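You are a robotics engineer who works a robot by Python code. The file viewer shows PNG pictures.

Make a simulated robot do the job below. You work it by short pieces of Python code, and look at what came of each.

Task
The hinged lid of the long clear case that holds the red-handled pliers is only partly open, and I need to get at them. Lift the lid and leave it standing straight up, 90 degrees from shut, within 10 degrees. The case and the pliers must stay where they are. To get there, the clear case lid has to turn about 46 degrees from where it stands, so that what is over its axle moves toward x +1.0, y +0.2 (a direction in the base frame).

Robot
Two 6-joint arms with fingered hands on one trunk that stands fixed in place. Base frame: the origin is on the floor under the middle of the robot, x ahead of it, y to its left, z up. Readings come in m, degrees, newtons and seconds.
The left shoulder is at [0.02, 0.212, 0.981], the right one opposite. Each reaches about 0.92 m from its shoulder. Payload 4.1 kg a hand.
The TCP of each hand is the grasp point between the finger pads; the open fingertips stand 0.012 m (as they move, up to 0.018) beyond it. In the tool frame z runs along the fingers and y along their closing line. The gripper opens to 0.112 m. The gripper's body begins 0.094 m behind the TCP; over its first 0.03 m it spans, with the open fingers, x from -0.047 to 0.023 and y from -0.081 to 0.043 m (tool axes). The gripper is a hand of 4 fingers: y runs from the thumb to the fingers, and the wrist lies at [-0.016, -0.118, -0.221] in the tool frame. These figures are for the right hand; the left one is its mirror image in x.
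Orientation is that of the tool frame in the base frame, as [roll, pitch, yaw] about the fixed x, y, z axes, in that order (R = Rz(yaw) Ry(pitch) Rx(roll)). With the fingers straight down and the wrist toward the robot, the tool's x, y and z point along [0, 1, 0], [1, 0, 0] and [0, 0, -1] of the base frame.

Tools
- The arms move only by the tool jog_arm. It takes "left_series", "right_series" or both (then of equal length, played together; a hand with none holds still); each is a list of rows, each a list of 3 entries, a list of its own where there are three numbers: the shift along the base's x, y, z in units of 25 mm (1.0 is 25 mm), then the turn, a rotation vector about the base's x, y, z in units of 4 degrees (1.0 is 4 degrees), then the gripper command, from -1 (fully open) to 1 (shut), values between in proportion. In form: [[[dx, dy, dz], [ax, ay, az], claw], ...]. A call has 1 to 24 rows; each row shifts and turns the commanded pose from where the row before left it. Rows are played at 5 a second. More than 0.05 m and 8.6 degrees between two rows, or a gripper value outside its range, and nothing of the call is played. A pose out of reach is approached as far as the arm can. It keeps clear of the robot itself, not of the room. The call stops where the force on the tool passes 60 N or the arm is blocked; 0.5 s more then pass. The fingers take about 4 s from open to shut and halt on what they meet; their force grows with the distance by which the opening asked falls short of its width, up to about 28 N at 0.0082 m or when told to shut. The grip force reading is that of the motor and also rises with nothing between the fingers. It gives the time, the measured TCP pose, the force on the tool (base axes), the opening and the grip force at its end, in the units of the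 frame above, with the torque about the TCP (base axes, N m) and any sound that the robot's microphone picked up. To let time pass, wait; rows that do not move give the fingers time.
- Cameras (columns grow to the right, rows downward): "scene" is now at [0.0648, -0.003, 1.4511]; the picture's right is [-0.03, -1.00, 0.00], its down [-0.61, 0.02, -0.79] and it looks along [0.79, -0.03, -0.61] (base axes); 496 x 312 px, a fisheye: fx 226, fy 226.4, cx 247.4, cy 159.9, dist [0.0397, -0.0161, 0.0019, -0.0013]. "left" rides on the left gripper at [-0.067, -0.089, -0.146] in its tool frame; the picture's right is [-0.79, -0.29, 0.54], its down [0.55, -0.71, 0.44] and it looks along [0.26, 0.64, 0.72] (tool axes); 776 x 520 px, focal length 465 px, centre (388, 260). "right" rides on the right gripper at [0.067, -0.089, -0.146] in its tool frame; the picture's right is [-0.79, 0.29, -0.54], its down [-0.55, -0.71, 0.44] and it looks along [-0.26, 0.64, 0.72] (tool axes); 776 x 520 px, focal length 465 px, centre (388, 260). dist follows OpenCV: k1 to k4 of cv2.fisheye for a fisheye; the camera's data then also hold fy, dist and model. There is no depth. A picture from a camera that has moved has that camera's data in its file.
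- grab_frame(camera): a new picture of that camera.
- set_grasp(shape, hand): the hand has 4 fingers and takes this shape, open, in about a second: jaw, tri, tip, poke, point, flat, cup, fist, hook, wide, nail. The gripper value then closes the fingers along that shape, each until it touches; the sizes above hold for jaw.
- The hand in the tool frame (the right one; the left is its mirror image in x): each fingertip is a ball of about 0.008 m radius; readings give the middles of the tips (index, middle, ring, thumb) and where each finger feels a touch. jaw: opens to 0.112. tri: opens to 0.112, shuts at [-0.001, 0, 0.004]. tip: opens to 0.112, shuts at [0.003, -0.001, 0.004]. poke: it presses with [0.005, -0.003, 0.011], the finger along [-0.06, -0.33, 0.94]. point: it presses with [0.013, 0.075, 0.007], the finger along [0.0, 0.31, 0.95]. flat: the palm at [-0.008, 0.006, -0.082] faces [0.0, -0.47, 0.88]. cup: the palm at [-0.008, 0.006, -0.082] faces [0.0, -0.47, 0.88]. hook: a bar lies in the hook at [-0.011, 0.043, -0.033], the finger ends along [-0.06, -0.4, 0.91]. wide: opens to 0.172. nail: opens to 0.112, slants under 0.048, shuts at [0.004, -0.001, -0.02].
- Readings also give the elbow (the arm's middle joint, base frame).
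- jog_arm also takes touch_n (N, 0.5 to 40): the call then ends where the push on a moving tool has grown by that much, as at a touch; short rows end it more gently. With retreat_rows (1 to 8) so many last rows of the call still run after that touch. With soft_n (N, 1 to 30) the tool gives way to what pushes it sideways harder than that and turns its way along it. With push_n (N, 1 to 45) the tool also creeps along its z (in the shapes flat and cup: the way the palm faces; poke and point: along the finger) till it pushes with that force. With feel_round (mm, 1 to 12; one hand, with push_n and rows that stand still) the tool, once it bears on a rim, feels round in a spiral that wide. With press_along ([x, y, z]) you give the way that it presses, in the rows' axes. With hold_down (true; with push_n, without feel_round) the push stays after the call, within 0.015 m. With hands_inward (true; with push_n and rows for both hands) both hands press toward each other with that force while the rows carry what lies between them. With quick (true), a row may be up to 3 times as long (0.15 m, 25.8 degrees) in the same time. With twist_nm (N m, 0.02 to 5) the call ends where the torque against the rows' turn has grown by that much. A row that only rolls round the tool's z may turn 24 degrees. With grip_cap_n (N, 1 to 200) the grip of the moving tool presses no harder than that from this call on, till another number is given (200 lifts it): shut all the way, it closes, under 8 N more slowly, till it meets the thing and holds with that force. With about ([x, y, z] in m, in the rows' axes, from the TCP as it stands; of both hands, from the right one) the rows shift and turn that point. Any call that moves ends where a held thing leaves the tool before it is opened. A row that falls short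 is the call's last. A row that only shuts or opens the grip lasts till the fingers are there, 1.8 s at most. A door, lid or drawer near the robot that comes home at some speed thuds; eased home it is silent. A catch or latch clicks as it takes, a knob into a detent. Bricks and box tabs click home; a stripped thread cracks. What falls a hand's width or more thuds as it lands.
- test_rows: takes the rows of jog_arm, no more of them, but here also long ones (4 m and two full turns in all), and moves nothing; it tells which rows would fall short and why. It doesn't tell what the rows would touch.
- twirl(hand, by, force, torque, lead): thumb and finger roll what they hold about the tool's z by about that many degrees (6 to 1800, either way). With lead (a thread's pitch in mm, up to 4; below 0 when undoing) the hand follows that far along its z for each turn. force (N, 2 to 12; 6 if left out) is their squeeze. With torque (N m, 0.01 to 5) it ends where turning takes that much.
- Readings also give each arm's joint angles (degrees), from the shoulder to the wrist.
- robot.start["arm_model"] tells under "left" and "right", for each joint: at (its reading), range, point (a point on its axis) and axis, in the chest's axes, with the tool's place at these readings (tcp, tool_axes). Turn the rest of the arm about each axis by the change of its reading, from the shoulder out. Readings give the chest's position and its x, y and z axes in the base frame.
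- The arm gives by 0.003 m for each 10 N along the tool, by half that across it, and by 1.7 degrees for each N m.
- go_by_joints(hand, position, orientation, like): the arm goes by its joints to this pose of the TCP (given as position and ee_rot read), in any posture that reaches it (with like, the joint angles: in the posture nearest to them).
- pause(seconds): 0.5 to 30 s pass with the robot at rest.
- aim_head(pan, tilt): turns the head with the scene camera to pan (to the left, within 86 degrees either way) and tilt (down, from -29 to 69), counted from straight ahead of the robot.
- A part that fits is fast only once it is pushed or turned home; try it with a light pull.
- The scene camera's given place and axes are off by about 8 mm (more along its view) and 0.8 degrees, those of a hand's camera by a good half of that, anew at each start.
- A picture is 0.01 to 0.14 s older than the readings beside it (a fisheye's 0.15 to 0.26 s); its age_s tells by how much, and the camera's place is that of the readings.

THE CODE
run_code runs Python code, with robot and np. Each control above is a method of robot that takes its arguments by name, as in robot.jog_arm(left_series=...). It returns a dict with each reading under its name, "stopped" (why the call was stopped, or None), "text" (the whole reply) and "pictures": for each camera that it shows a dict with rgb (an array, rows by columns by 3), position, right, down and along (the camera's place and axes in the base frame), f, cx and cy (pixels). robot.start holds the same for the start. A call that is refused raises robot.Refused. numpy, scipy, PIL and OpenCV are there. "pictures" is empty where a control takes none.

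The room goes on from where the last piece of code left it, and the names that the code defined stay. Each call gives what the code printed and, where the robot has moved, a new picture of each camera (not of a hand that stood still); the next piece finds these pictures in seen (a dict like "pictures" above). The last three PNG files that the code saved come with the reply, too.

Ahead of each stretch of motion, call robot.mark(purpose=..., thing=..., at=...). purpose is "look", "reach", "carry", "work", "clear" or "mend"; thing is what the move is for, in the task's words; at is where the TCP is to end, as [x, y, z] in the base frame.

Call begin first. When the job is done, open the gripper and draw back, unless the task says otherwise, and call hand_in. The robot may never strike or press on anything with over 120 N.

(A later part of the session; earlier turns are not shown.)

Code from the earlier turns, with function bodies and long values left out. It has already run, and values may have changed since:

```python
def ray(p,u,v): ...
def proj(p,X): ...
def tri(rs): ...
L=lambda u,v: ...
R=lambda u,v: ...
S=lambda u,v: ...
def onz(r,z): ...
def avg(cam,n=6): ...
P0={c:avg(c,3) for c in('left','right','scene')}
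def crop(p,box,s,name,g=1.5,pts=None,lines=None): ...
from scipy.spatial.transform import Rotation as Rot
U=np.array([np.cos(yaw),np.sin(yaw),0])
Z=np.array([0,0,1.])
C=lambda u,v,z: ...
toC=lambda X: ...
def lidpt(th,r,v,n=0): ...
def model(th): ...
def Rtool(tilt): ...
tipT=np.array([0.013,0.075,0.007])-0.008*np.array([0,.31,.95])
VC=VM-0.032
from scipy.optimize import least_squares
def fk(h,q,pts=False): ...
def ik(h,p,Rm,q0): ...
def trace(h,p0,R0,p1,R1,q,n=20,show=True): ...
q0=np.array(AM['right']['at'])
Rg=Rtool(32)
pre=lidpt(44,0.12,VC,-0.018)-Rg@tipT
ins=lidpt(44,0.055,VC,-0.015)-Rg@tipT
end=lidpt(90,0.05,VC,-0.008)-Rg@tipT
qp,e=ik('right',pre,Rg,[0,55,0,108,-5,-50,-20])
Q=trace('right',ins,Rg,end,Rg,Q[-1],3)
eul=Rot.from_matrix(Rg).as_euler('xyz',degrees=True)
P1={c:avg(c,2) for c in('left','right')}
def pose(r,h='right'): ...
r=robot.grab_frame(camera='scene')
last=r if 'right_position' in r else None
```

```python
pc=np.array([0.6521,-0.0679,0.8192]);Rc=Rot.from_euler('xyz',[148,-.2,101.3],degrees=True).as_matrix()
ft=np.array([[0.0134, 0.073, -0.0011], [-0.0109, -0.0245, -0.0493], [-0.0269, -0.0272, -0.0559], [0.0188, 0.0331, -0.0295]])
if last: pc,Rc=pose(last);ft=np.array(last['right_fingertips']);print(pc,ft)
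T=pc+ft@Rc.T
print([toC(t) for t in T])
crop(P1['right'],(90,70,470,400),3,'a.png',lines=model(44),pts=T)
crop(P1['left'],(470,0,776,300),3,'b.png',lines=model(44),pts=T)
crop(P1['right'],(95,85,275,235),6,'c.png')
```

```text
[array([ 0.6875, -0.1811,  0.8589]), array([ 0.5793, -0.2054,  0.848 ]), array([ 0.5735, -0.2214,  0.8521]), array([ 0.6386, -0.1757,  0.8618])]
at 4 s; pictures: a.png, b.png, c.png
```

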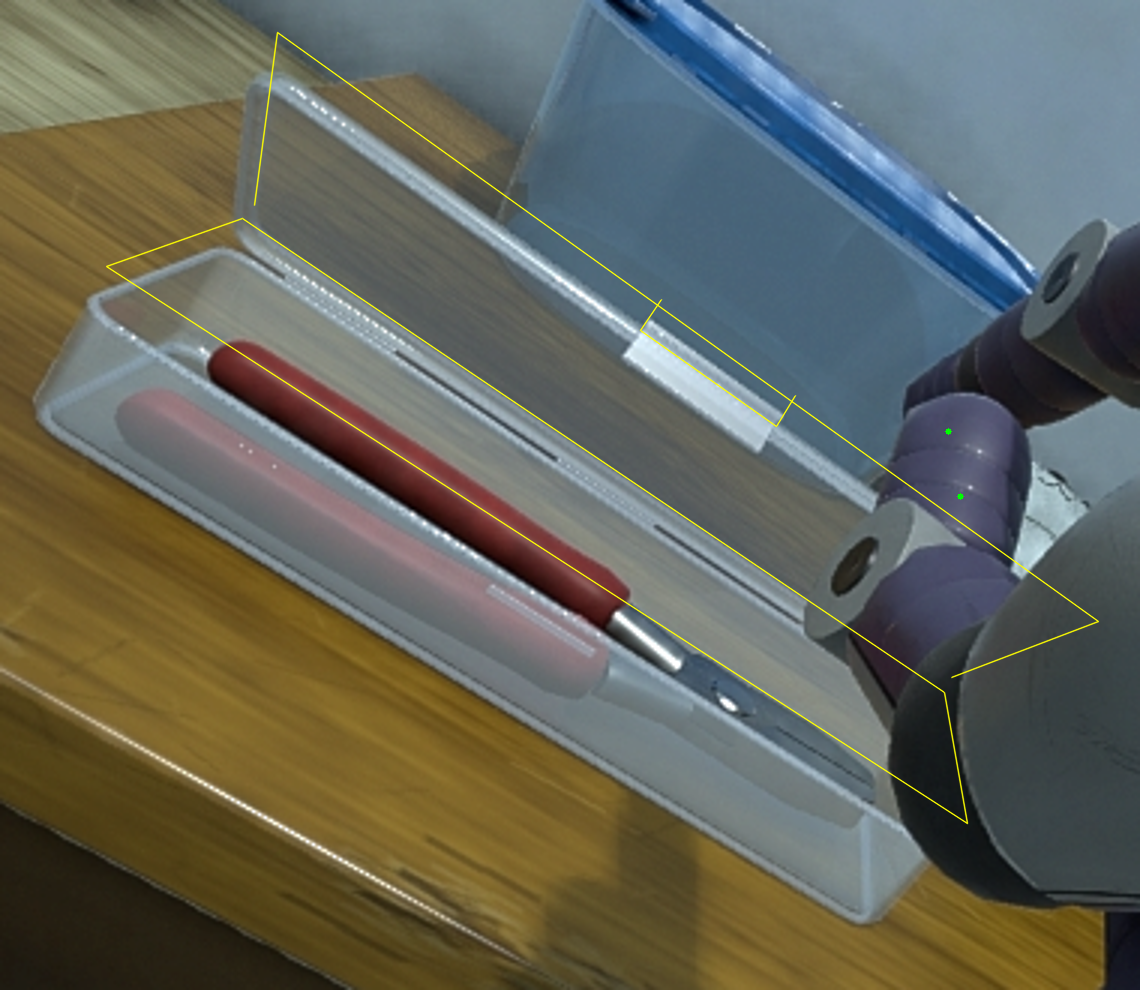

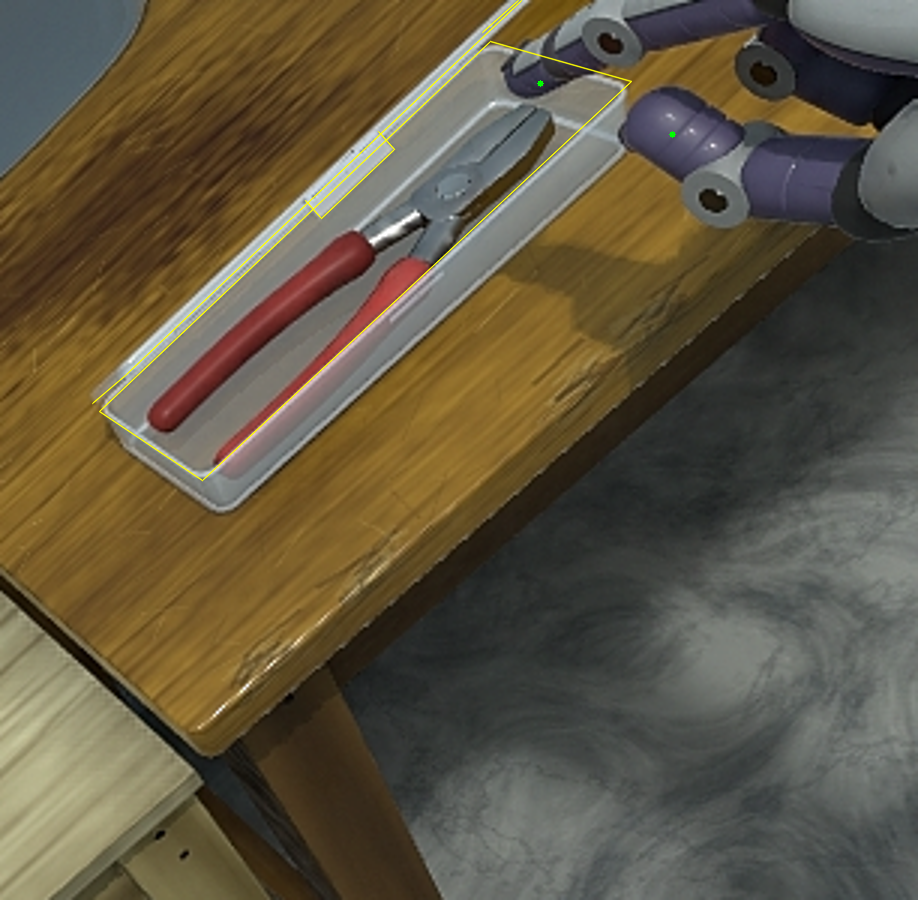

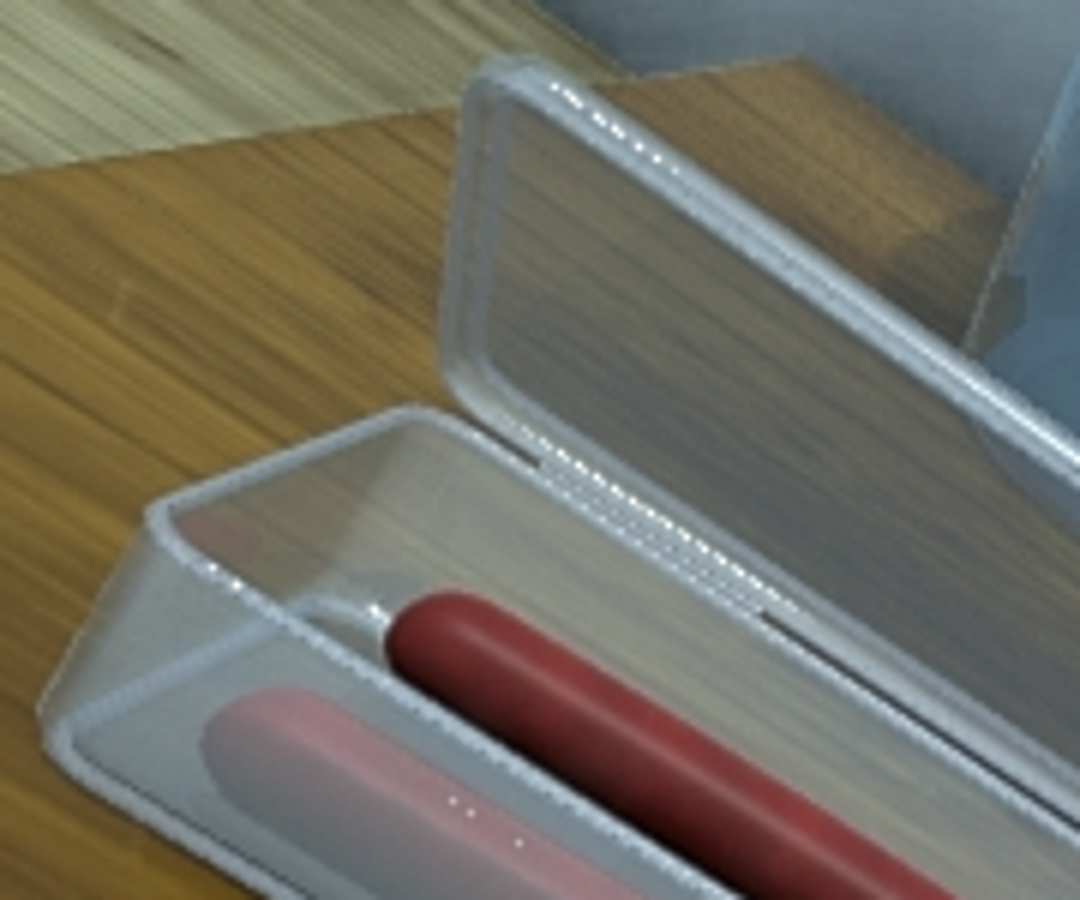

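```python
cl=lambda u,v:(480+u/5-.5,v/5-.5)
cr=lambda u,v:(u/5-.5,10+v/5-.5)
c2=lambda u,v:(90+u/3-.5,70+v/3-.5)
views={'L':(P0['left'],'left'),'R':(P0['right'],'right'),'R2':(P1['right'],'right')}
obs={'tabBL':dict(L=cl(482,362),R=cr(238,326),R2=c2(623,355)),
'tabBR':dict(L=cl(607,250),R=cr(465,440),R2=c2(760,452)),
'tabTL':dict(L=cl(460,335),R=cr(255,280),R2=c2(646,322)),
'tabTR':dict(L=cl(580,218),R=cr(485,392),R2=c2(779,421)),
'catchL':dict(L=cl(600,535),R=cr(210,607),R2=c2(488,588)),
'catchR':dict(L=cl(690,455),R=cr(372,681),R2=c2(594,653)),
'handle':dict(L=cl(565,402),R=cr(525,560),R2=c2(617,617)),
'FRbot':dict(L=cl(995,245),R=cr(860,958),R2=c2(868,920)),
'FRtop':dict(L=cl(988,143),R=cr(882,888)),
'FLtop':dict(L=cl(290,795),R2=c2(94,303)),
'BLtop':dict(L=cl(125,682),R2=c2(224,252)),
'FLbot':dict(L=cl(320,853),R2=c2(38,416)),
'rivet':dict(L=cl(705,308),R=cr(675,678)),
'tabl':dict(L=(351,80),R2=c2(413,73))}
def adj(p,x):
    B=np.stack([p['right'],p['down'],p['along']],1);B2=B@Rot.from_rotvec(x[3:]).as_matrix()
    q=dict(p);q['position']=p['position']+B@x[:3];q['right'],q['down'],q['along']=B2.T;return q
names=list(obs)
X0=np.array([tri([ray(views[k][0],*uv) for k,uv in obs[n].items()])[0] for n in names])
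known=[('L',T[0],(470+524/3-.5,77/3-.5),2.5),('L',T[3],(470+662/3-.5,124/3-.5),4)]
def res(x):
    cam={'left':x[:6],'right':x[6:12]};X=x[12:].reshape(-1,3);o=[]
    vs={k:adj(p,cam[c]) for k,(p,c) in views.items()}
    for n,Xi in zip(names,X):
        for k,uv in obs[n].items(): o+=list((proj(vs[k],Xi)[0]-uv)/0.8)
    for k,Xi,uv,s in known: o+=list((proj(vs[k],Xi)[0]-uv)/s)
    for c in cam.values(): o+=list(c[:3]/.003)+list(c[3:]/np.radians(.4))
    return np.array(o)
s=least_squares(res,np.r_[np.zeros(12),X0.ravel()],x_scale=.01)
CAM={'left':s.x[:6],'right':s.x[6:12]}
print(s.cost,{k:(v[:3],np.degrees(v[3:])) for k,v in CAM.items()})
XS=dict(zip(names,s.x[12:].reshape(-1,3)))
for n,x0 in zip(names,X0): print(n,toC(XS[n]),toC(x0))
print(s.fun.round(1))
```

```text
7.4566320334675185 {'left': (array([ 0.0012,  0.0016, -0.0008]), array([-0.1268,  0.1877,  0.0183])), 'right': (array([0.0007, 0.0008, 0.0039]), array([-0.4484,  0.2678, -0.1312]))}
tabBL [ 0.7395 -0.1381  0.8225] [ 0.7391 -0.1339  0.8265]
tabBR [ 0.7389 -0.1699  0.8226] [ 0.7387 -0.1658  0.8263]
tabTL [ 0.7435 -0.1381  0.8291] [ 0.7431 -0.1339  0.8331]
tabTR [ 0.7443 -0.1699  0.8286] [ 0.7442 -0.1658  0.8324]
catchL [ 0.7248 -0.142   0.7735] [ 0.7245 -0.1378  0.7777]
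catchR [ 0.7245 -0.1659  0.7738] [ 0.7242 -0.1617  0.7779]
handle [ 0.7696 -0.171   0.763 ] [ 0.7691 -0.1666  0.7675]
FRbot [ 0.7278 -0.2487  0.7529] [ 0.7279 -0.2443  0.7563]
FRtop [ 0.7256 -0.2482  0.7802] [ 0.7235 -0.2426  0.7885]
FLtop [ 0.728  -0.0585  0.7777] [ 0.7278 -0.0552  0.7809]
BLtop [ 0.7884 -0.0583  0.7764] [ 0.7879 -0.0551  0.7802]
FLbot [ 0.7303 -0.0591  0.7516] [ 0.7303 -0.056   0.755 ]
rivet [ 0.7571 -0.2013  0.768 ] [ 0.754  -0.1961  0.7773]
tabl [1.1874 0.0041 0.7516] [1.1787 0.0083 0.7595]
[ 0.2  0.3 -0.  -0.4  0.1  0.2 -0.2 -0.2 -0.1  0.3 -0.  -0.1  0.3 -0.5
 -0.3 -0.7 -0.1  0.6 -0.   0.2  0.2  0.2 -0.  -0.3  0.2  0.3  0.3  0.2
 -0.1 -0.4 -0.3  0.1 -0.2  0.1  0.3  0.2 -0.4  0.7  0.5  1.3  0.2 -1.
 -0.3 -1.3 -0.4  0.1 -0.4  0.4  0.4  0.3  0.1 -0.4 -0.  -0.6 -0.2  0.1
 -0.   0.6  0.3 -0.1  0.   0.2  0.1 -0.   0.   0.   0.  -0.   0.  -0.2
 -0.2  0.   0.6 -0.1 -0.2  0.3  0.4  0.5 -0.3 -0.3  0.5  0.   0.2  0.3
  1.3 -1.1  0.7 -0.3]
at 4 s; pictures: none, as the robot has not moved
```

```python
HU,HZ=0.7905,0.779
VL,VR,VM=-0.0572,-0.2505,-0.154
UF,UB,ZR=0.7262,0.789,0.7775
def model(th):
    ls=[[C(UF,VL,ZR),C(UF,VR,ZR),C(UB,VR,ZR),C(UB,VL,ZR),C(UF,VL,ZR)]]
    ls.append([lidpt(th,0.001,VL,.001),lidpt(th,.066,VL,.001),lidpt(th,.066,VR,.001),lidpt(th,.001,VR,.001)])
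    ls.append([lidpt(th,.068,VM+.0159,.003),lidpt(th,.0672,VM+.0159,-.0045),lidpt(th,.0672,VM-.0159,-.0045),lidpt(th,.068,VM-.0159,.003)])
    ls.append([lidpt(th,0,VL+.01),lidpt(th,0,VR-.01)])
    return ls
A=lambda p,c:adj(p,CAM[c])
crop(A(P1['right'],'right'),(90,70,470,400),3,'a.png',lines=model(44),pts=T)
crop(A(P1['left'],'left'),(480,0,720,190),5,'b.png',lines=model(44),pts=T)
crop(A(P0['right'],'right'),(0,10,240,220),5,'c.png',lines=model(44))
VC=VM-0.031
tipT=ft[0]
for th,rr,n in [(44,.056,-.016),(44,.056,-.008),(60,.054,-.008),(90,.051,-.008)]:
    t=lidpt(th,rr,VC,n);p=t-Rg@tipT
    print(toC(t),toC(p),'thumb',toC(p+Rg@ft[3]),'mid',toC(p+Rg@ft[1]))
# thumb's middle joint
X,e=tri([ray(A(P1['left'],'left'),470+712/3,200/3),ray(A(P1['right'],'right'),*c2(855,567))]);print('thumb joint',toC(X),e,Rc.T@(X-pc))
X,e=tri([ray(A(P1['left'],'left'),470+611/3,43/3),ray(A(P1['right'],'right'),*c2(1060,278))]);print('index joint',toC(X),e,Rc.T@(X-pc))
```

```text
[ 0.7391 -0.185   0.8064] [ 0.6778 -0.1984  0.7668] thumb [ 0.6902 -0.1796  0.8093] mid [ 0.6309 -0.2093  0.7956]
[ 0.7447 -0.185   0.8121] [ 0.6833 -0.1984  0.7725] thumb [ 0.6958 -0.1796  0.8151] mid [ 0.6364 -0.2093  0.8014]
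[ 0.7566 -0.185   0.8218] [ 0.6952 -0.1984  0.7821] thumb [ 0.7077 -0.1796  0.8247] mid [ 0.6483 -0.2093  0.811 ]
[ 0.7825 -0.185   0.83  ] [ 0.7212 -0.1984  0.7904] thumb [ 0.7336 -0.1796  0.8329] mid [ 0.6743 -0.2093  0.8192]
thumb joint [ 0.6157 -0.1675  0.8525] [0.0, 0.0] [ 0.027   0.0087 -0.0337]
index joint [ 0.6484 -0.1732  0.8884] [0.0001, 0.0001] [ 0.0214  0.0555 -0.0468]
at 4 s; pictures: a.png, b.png, c.png
```

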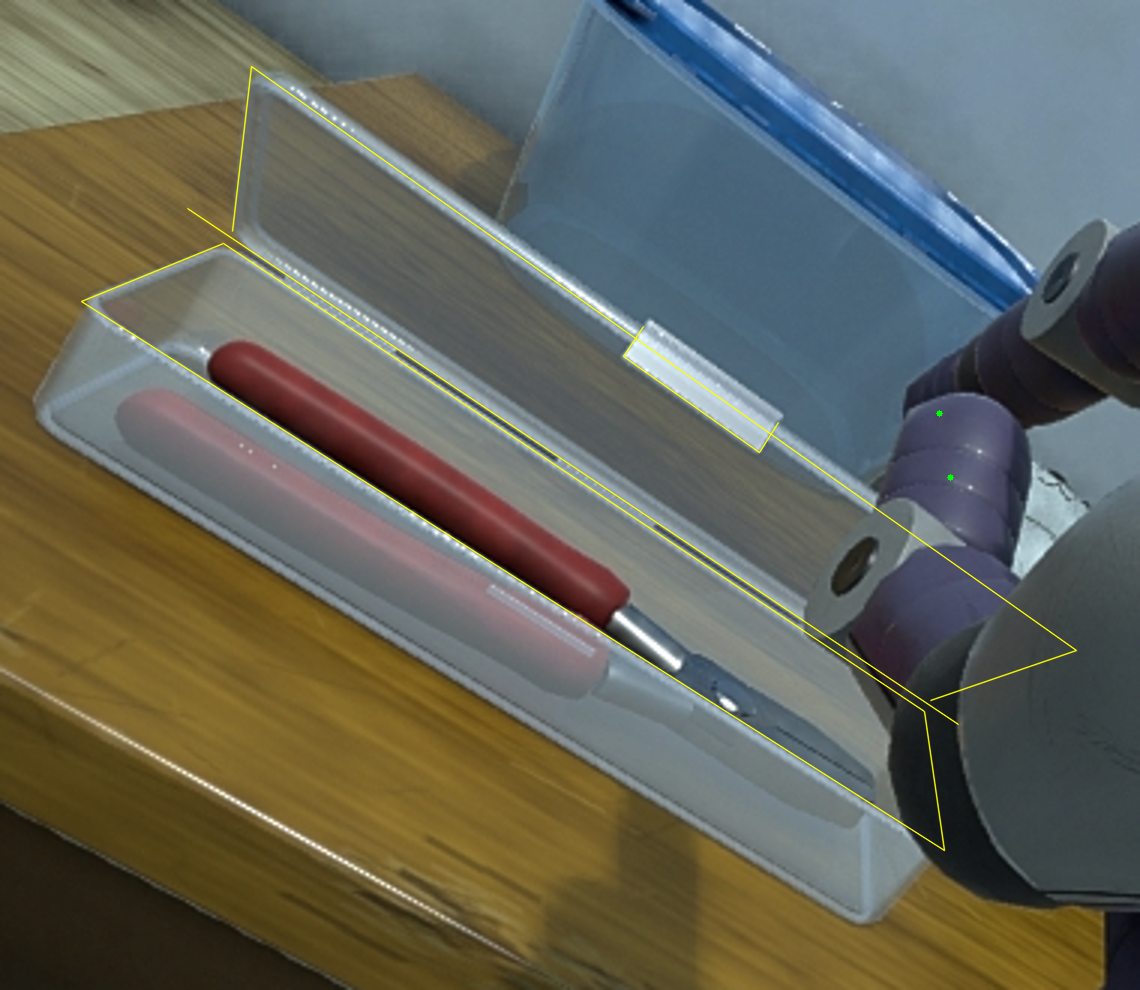

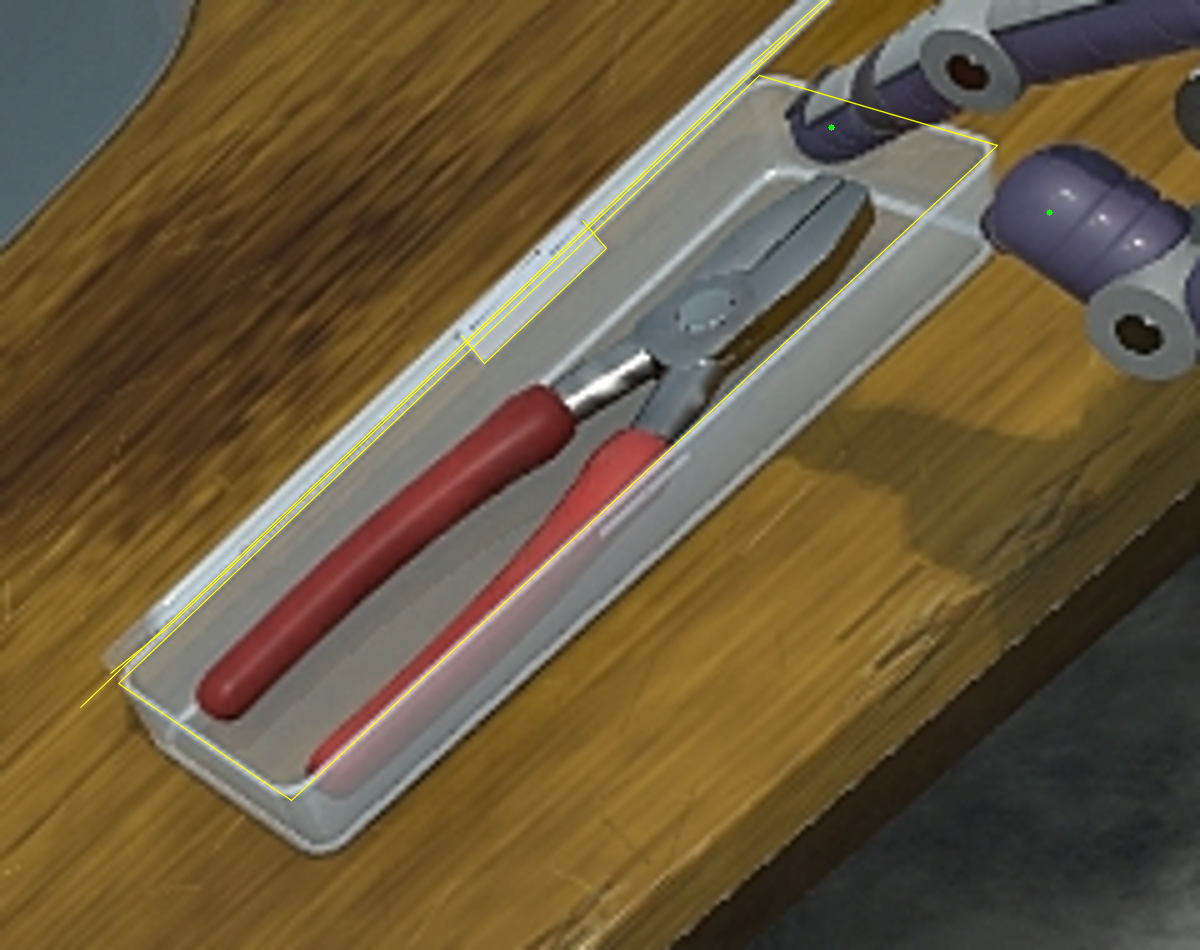

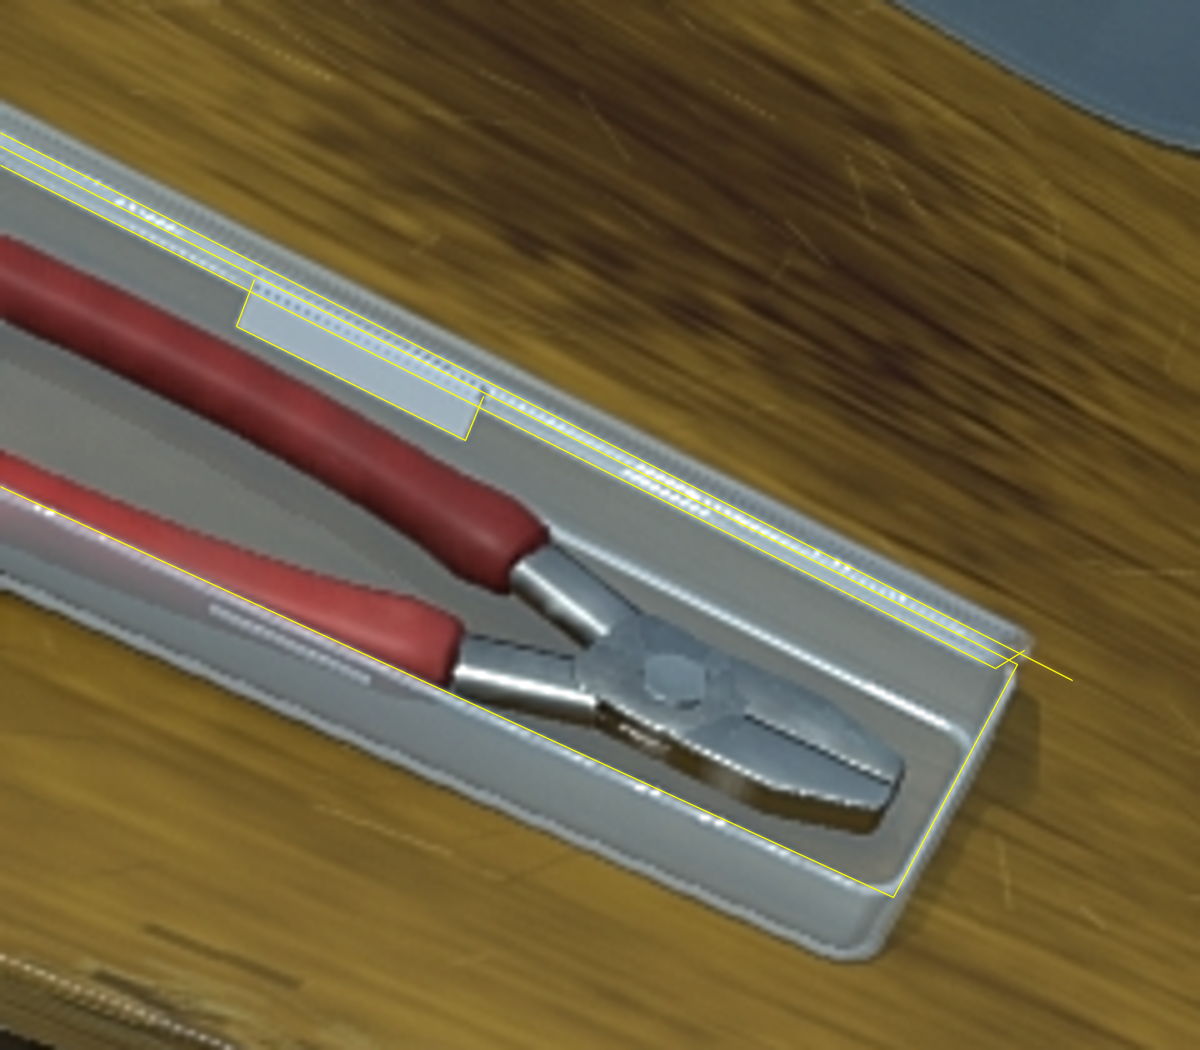

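```python
cmd=pre.copy()
def tcp(t): return t-Rg@tipT
def go(points,**kw):
    global cmd
    rows=[];c=cmd.copy()
    for p in points:
        rows.append([[float(x) for x in (p-c)/.025],[0,0,0],-1]);c=p
    r=robot.jog_arm(right_series=rows,**kw)
    cmd=c if not r['stopped'] else np.array(r['right_position'])
    p,Rm=pose(r);ft=np.array(r['right_fingertips'])
    print(r['stopped'],'t',r['t'],'tip',toC(p+Rm@ft[0]),'F',r['right_wrist_force'],{k:v for k,v in r.items() if 'touch' in k or 'sound' in k})
    return r
ins=tcp(lidpt(44,.056,VC,-.014))
robot.mark(purpose='reach',thing='lid of the clear case',at=[float(x) for x in ins])
ss=np.linspace(0,1,9)[1:];ss=0.5*ss+0.5*(3*ss**2-2*ss**3)
c0=cmd.copy()
r=go([c0+s*(ins-c0) for s in ss])
print(r['text'])
if not r['stopped'] and np.linalg.norm(r['right_wrist_force'])<3:
    arc=lambda th:tcp(lidpt(th,.0565-(th-44)/46*.004,VC,-.008))
    robot.mark(purpose='work',thing='lid of the clear case',at=[float(x) for x in arc(65)])
    r=go([arc(th) for th in np.linspace(40,65,9)],touch_n=4)
    print(r['text'])
P2={c:avg(c,2) for c in('left','right')}
p,Rm=pose(r);T=p+np.array(r['right_fingertips'])@Rm.T
crop(A(P2['right'],'right'),(0,0,480,380),2,'a.png',lines=model(65),pts=T)
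crop(A(P2['left'],'left'),(480,0,720,190),5,'b.png',lines=model(65),pts=T)
```

```text
None t 5.9 tip [ 0.7424 -0.1858  0.8075] F [-0.1, 0.8, -0.4] {}
t: 5.9
left_position: [0.4573, 0.2129, 1.0394]
left_ee_rot: [179.9, 0.1, 90.0]
left_wrist_force: [1.1, 0.0, -0.2]
left_moment: [0.01, -0.01, 0.0]
left_opening: 0.1114
left_grasp_force: 0.0
left_shape: jaw
left_fingertips: [[-0.0119, 0.0632, 0.0039], [0.0115, 0.0635, 0.0043], [0.0342, 0.0646, -0.0001], [0.0004, -0.0637, 0.001]]
left_joint angles: [-20.3, 2.1, 0.0, 125.4, -56.4, 33.9, 56.7]
left_elbow: [0.067, 0.3222, 1.3346]
right_position: [0.7068, -0.0618, 0.768]
right_ee_rot: [148.1, -0.1, 101.3]
right_wrist_force: [-0.1, 0.8, -0.4]
right_moment: [0.0, 0.01, -0.03]
right_opening: 0.0002
right_grasp_force: 0.0
right_shape: point
right_fingertips: [[0.0134, 0.073, -0.0011], [-0.0109, -0.0245, -0.0493], [-0.0269, -0.0272, -0.0559], [0.0188, 0.0331, -0.0295]]
right_joint angles: [-14.0, 62.8, 0.0, 94.5, 14.5, -44.1, -27.5]
right_elbow: [0.3591, -0.1783, 1.1373]
right joints allow a turn about the tool's z of: [130.0, -70.0]
chest position: [0.0, 0.0001, 0.9812]
chest axes: [[1.0, 0.0, -0.0001], [0.0, 1.0, 0.0], [0.0001, 0.0, 1.0]]
head pan, tilt: [-1.9, 37.6]
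None t 8.1 tip [ 0.7598 -0.185   0.8232] F [0.1, 0.3, -0.4] {}
t: 8.1
left_position: [0.4572, 0.2129, 1.0394]
left_ee_rot: [179.9, 0.1, 90.0]
left_wrist_force: [1.1, -0.6, 0.0]
left_moment: [-0.02, -0.01, 0.01]
left_opening: 0.1114
left_grasp_force: 0.1
left_shape: jaw
left_fingertips: [[-0.0119, 0.0632, 0.0039], [0.0115, 0.0635, 0.0043], [0.0342, 0.0646, -0.0001], [0.0004, -0.0637, 0.001]]
left_joint angles: [-20.3, 2.1, 0.0, 125.4, -56.4, 33.9, 56.7]
left_elbow: [0.067, 0.3222, 1.3346]
right_position: [0.7242, -0.0573, 0.784]
right_ee_rot: [148.1, -0.2, 101.4]
right_wrist_force: [0.1, 0.3, -0.4]
right_moment: [-0.02, 0.0, -0.04]
right_opening: 0.0002
right_grasp_force: 0.0
right_shape: point
right_fingertips: [[0.0131, 0.0724, -0.001], [-0.0109, -0.0245, -0.0493], [-0.0269, -0.0272, -0.0559], [0.0188, 0.0331, -0.0295]]
right_joint angles: [-14.5, 62.3, 0.0, 89.5, 16.8, -38.9, -30.0]
right_elbow: [0.3524, -0.1798, 1.1415]
right joints allow a turn about the tool's z of: [120.0, -60.0]
chest position: [0.0, 0.0001, 0.9812]
chest axes: [[1.0, 0.0, 0.0], [0.0, 1.0, 0.0], [0.0, 0.0, 1.0]]
head pan, tilt: [-1.9, 37.6]
at 8 s; pictures: scene, right, a.png, b.png
```

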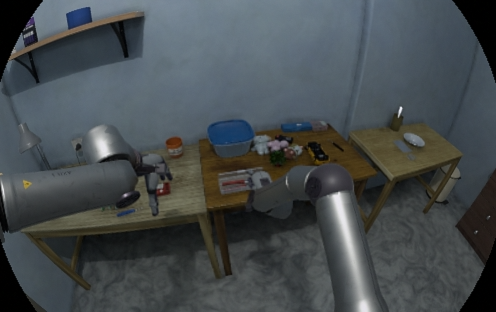

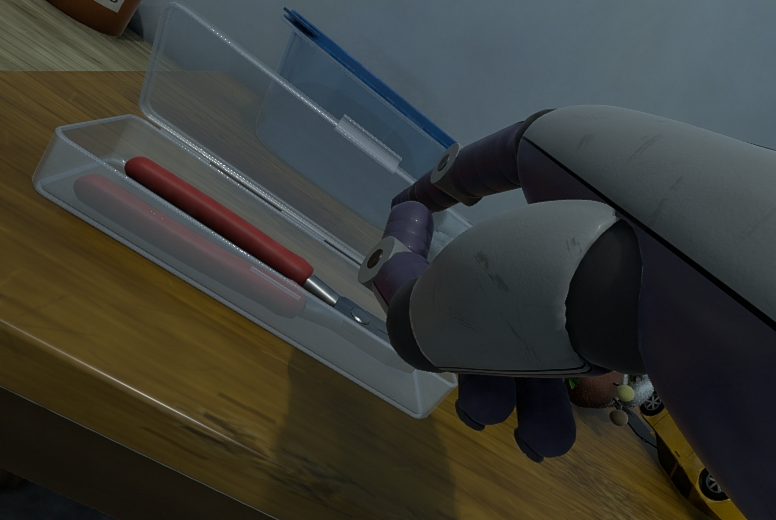

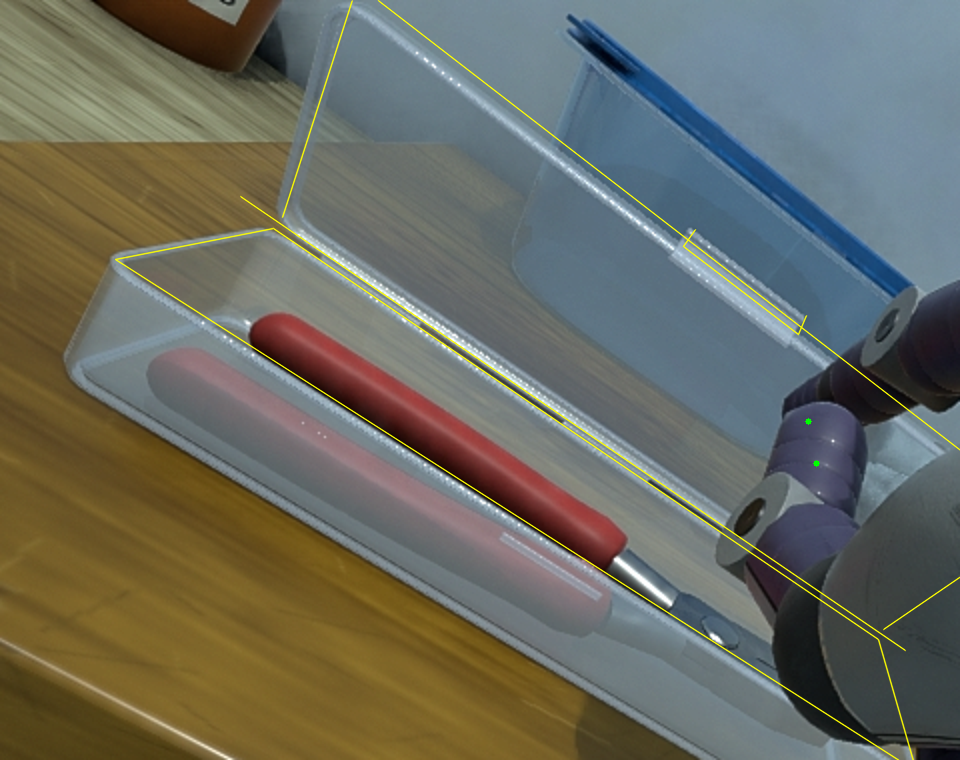

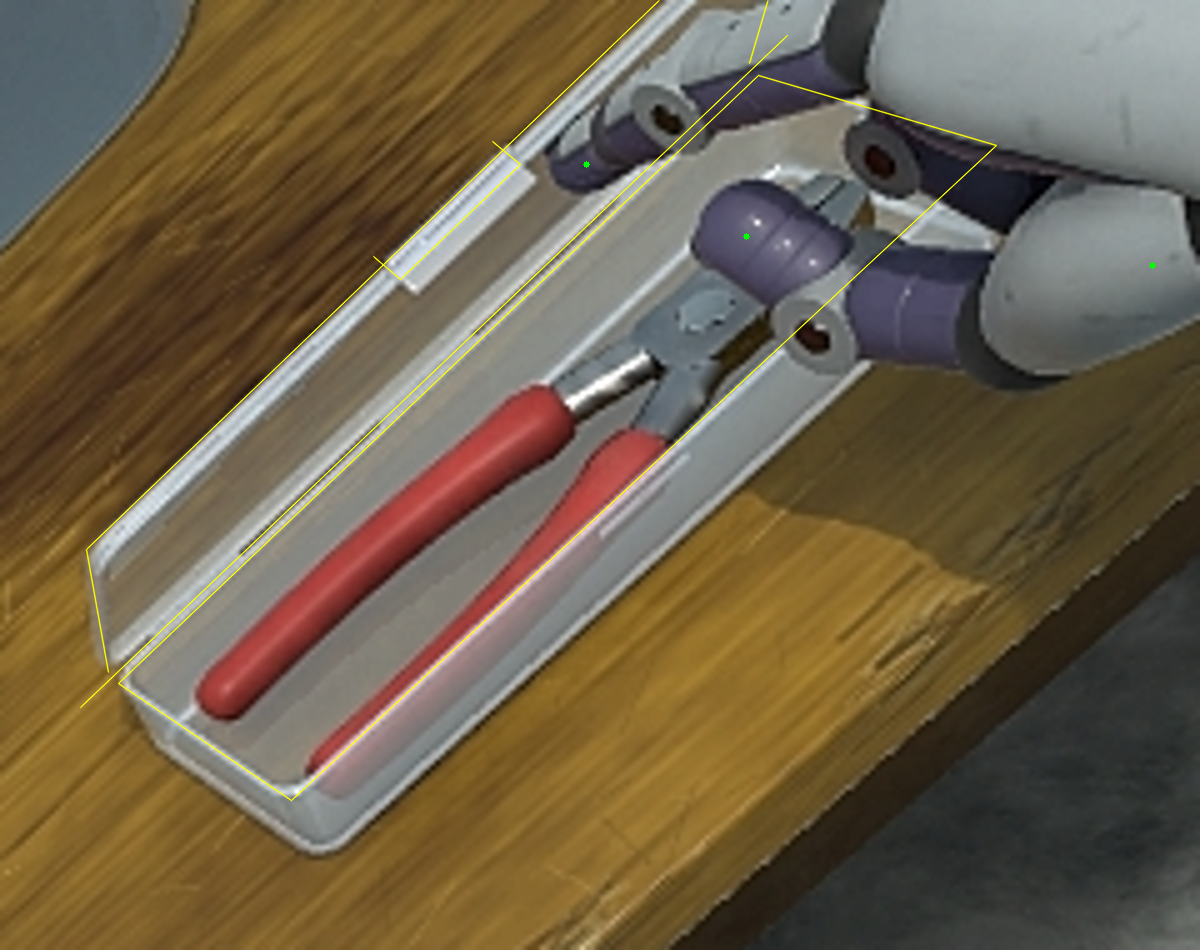

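```python
robot.mark(purpose='work',thing='lid of the clear case',at=[float(x) for x in arc(94)])
r=go([arc(th) for th in [68,72,76,80,84,87.5,90.5,92.7,94]],touch_n=4)
P3={c:avg(c,2) for c in('left','right')}
p,Rm=pose(r);T=p+np.array(r['right_fingertips'])@Rm.T
crop(A(P3['right'],'right'),(0,0,480,380),2,'a.png',lines=model(90),pts=T)
crop(A(P3['left'],'left'),(480,0,720,190),5,'b.png',lines=model(90),pts=T)
```

```text
None t 10.3 tip [ 0.7848 -0.1856  0.8315] F [0.2, 0.0, -0.4] {}
at 10 s; pictures: scene, right, a.png, b.png
```

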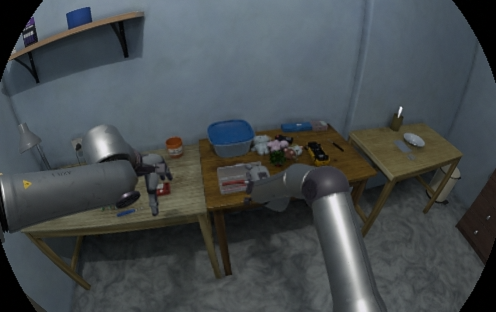

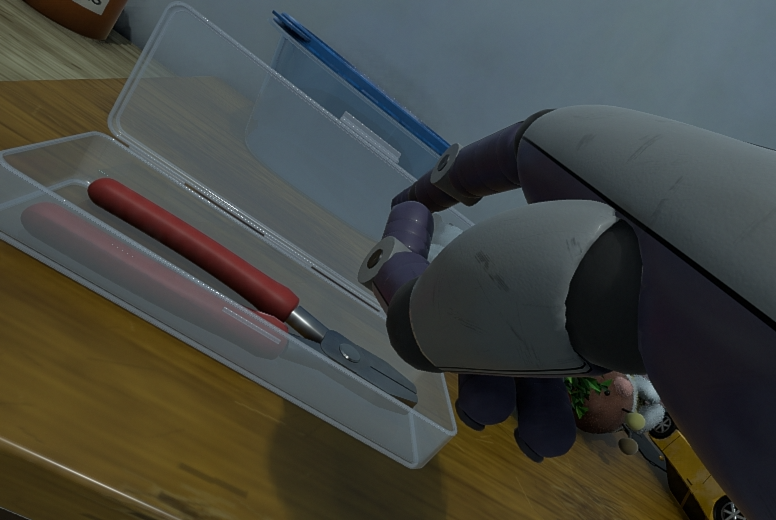

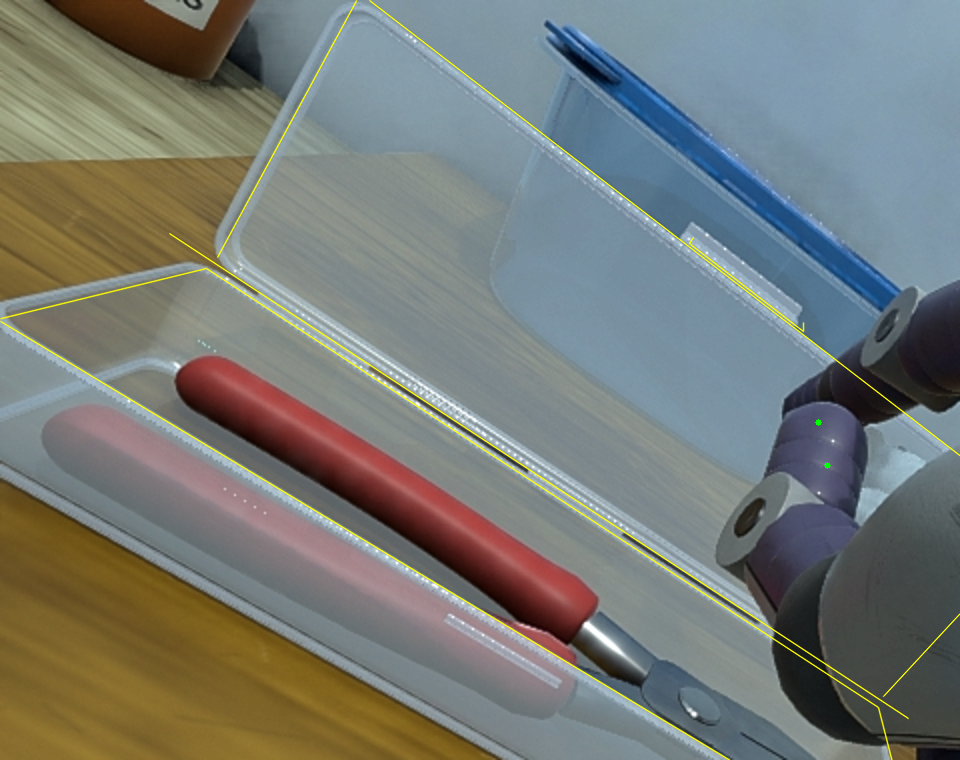

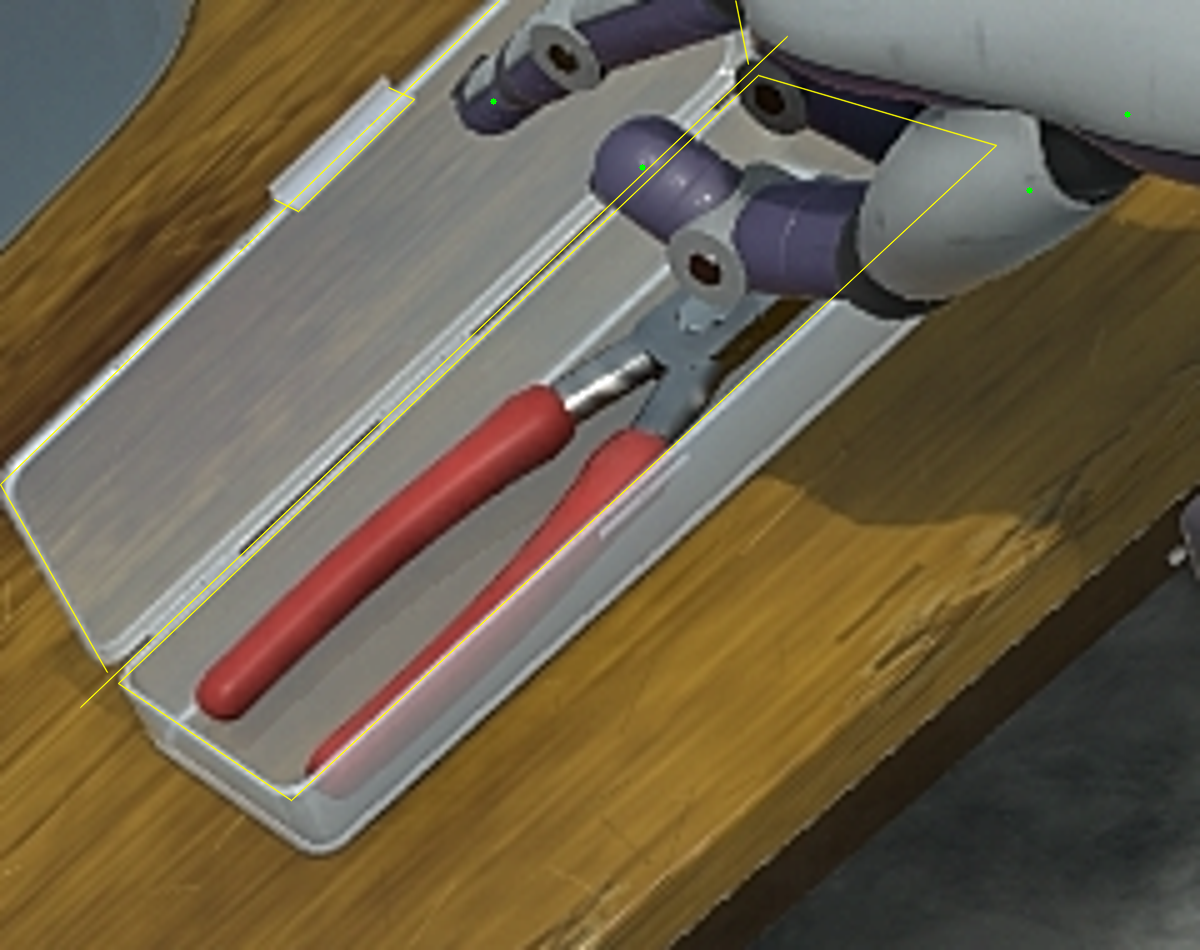

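```python
c0=cmd.copy()
off=[(-.005,0),(-.015,.002),(-.03,.009),(-.05,.022),(-.072,.04),(-.094,.06),(-.111,.076),(-.12,.085)]
pts=[c0+a*U+b*Z for a,b in off]
robot.mark(purpose='clear',thing='lid of the clear case',at=[float(x) for x in pts[-1]])
r=go(pts)
if not r['stopped']:
    r=robot.set_grasp(shape='jaw',hand='right');print(r['right_opening'],r['t'])
P4={c:avg(c,2) for c in('left','right','scene')}
crop(A(P4['right'],'right'),(0,60,480,440),2,'a.png',lines=model(90))
crop(A(P4['left'],'left'),(470,0,710,190),5,'b.png',lines=model(90)+[model(80)[1],model(100)[1]])
crop(P4['scene'],(195,150,295,215),10,'c.png')
```

```text
None t 12.3 tip [ 0.6649 -0.185   0.9162] F [0.1, -0.3, -0.6] {}
0.1021 13.2
at 14 s; pictures: scene, right, a.png, b.png, c.png
```

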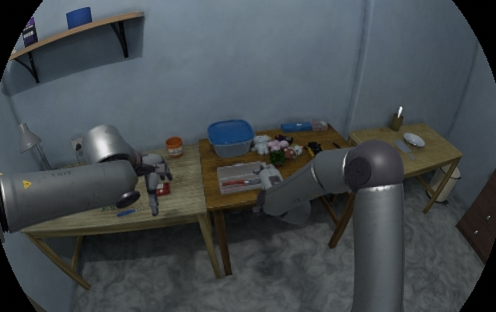

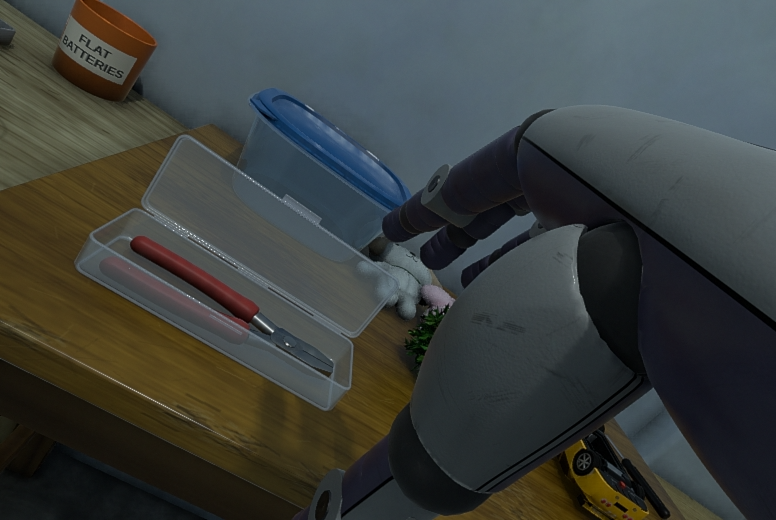

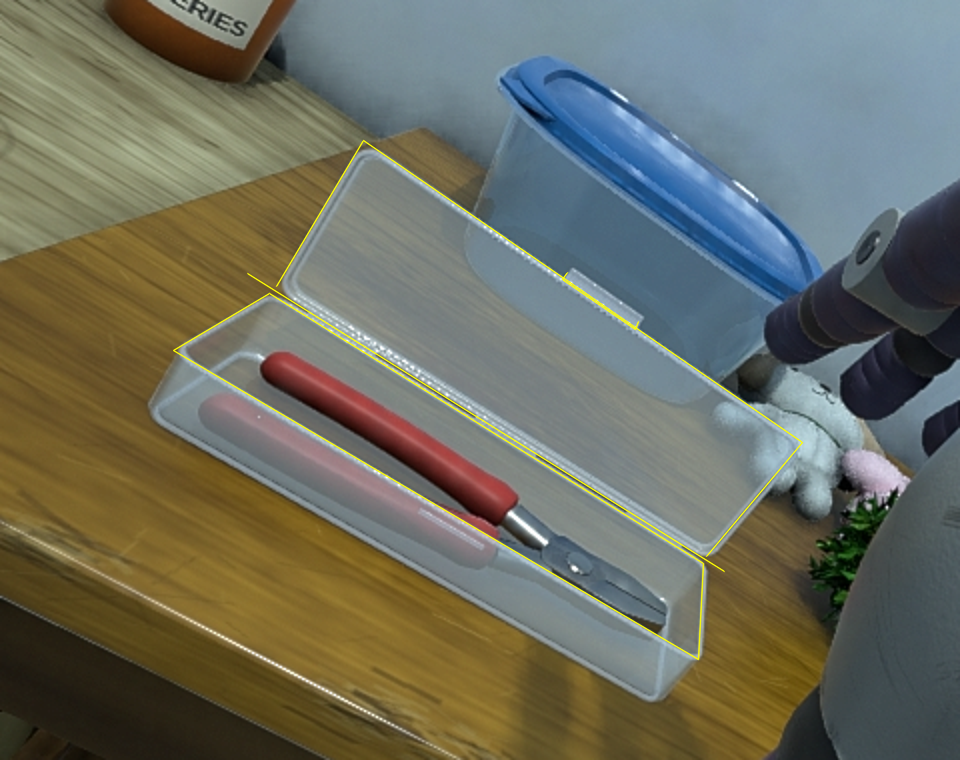

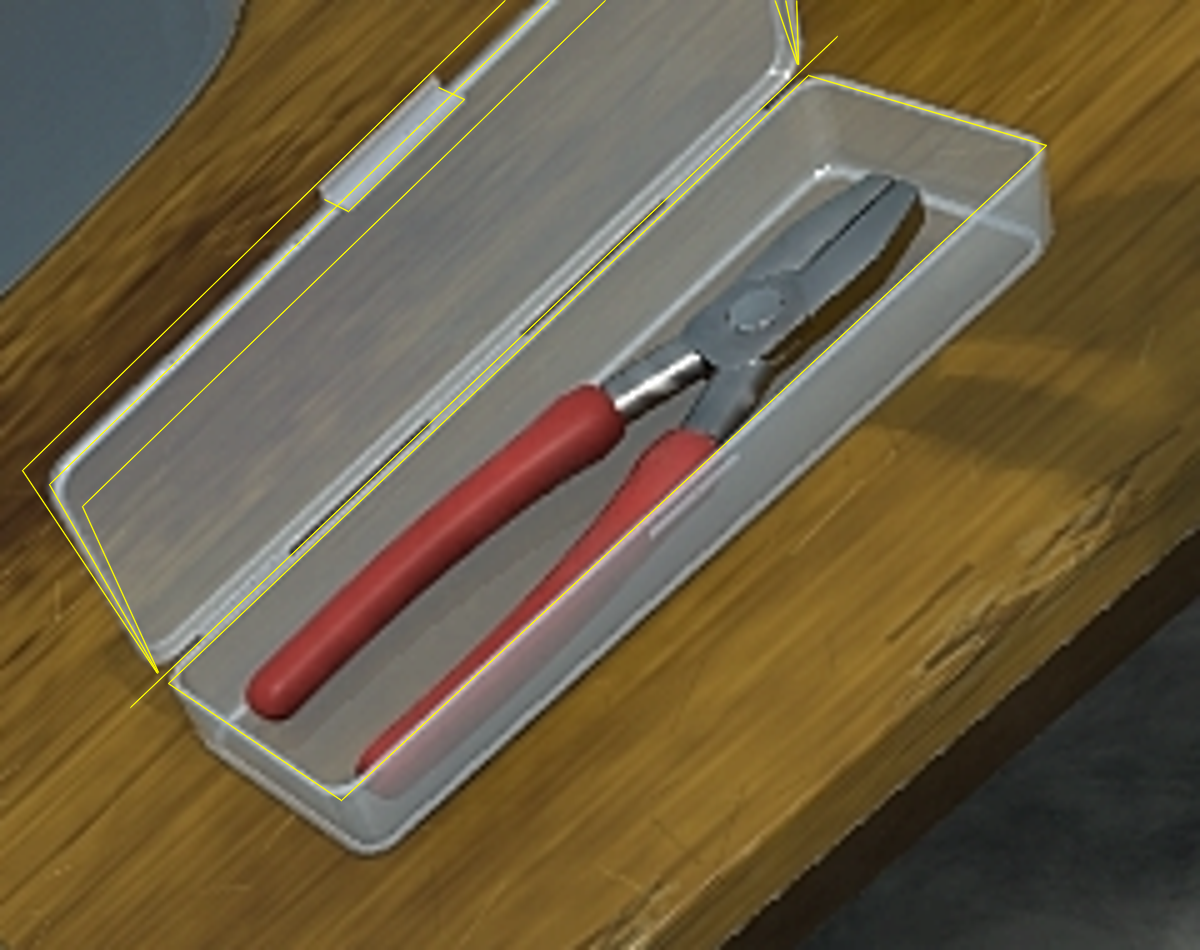

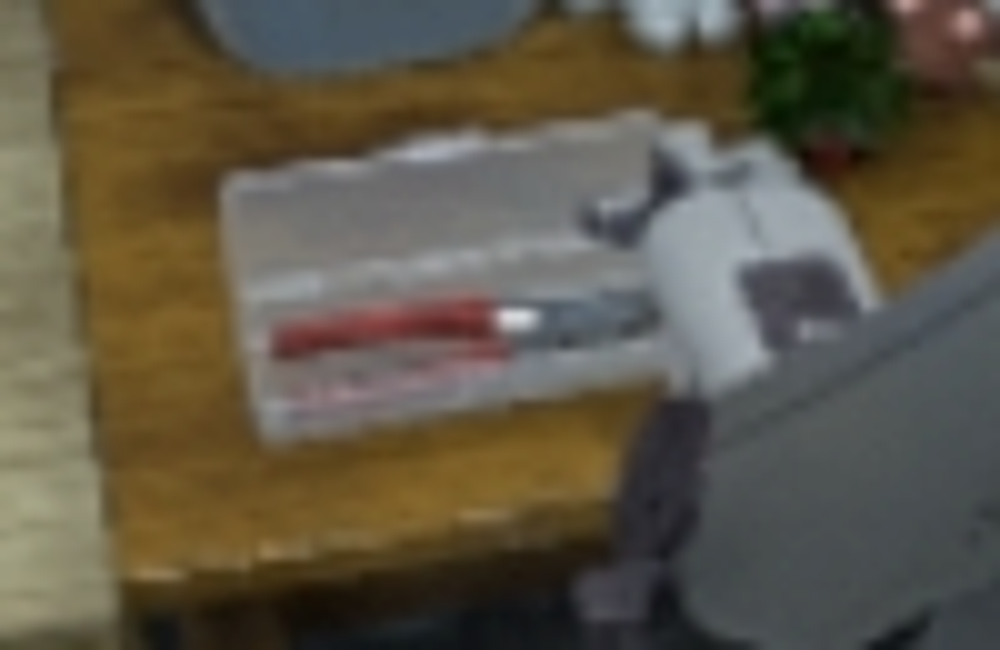

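Request:
hand_in()

```text
Handed in.
```

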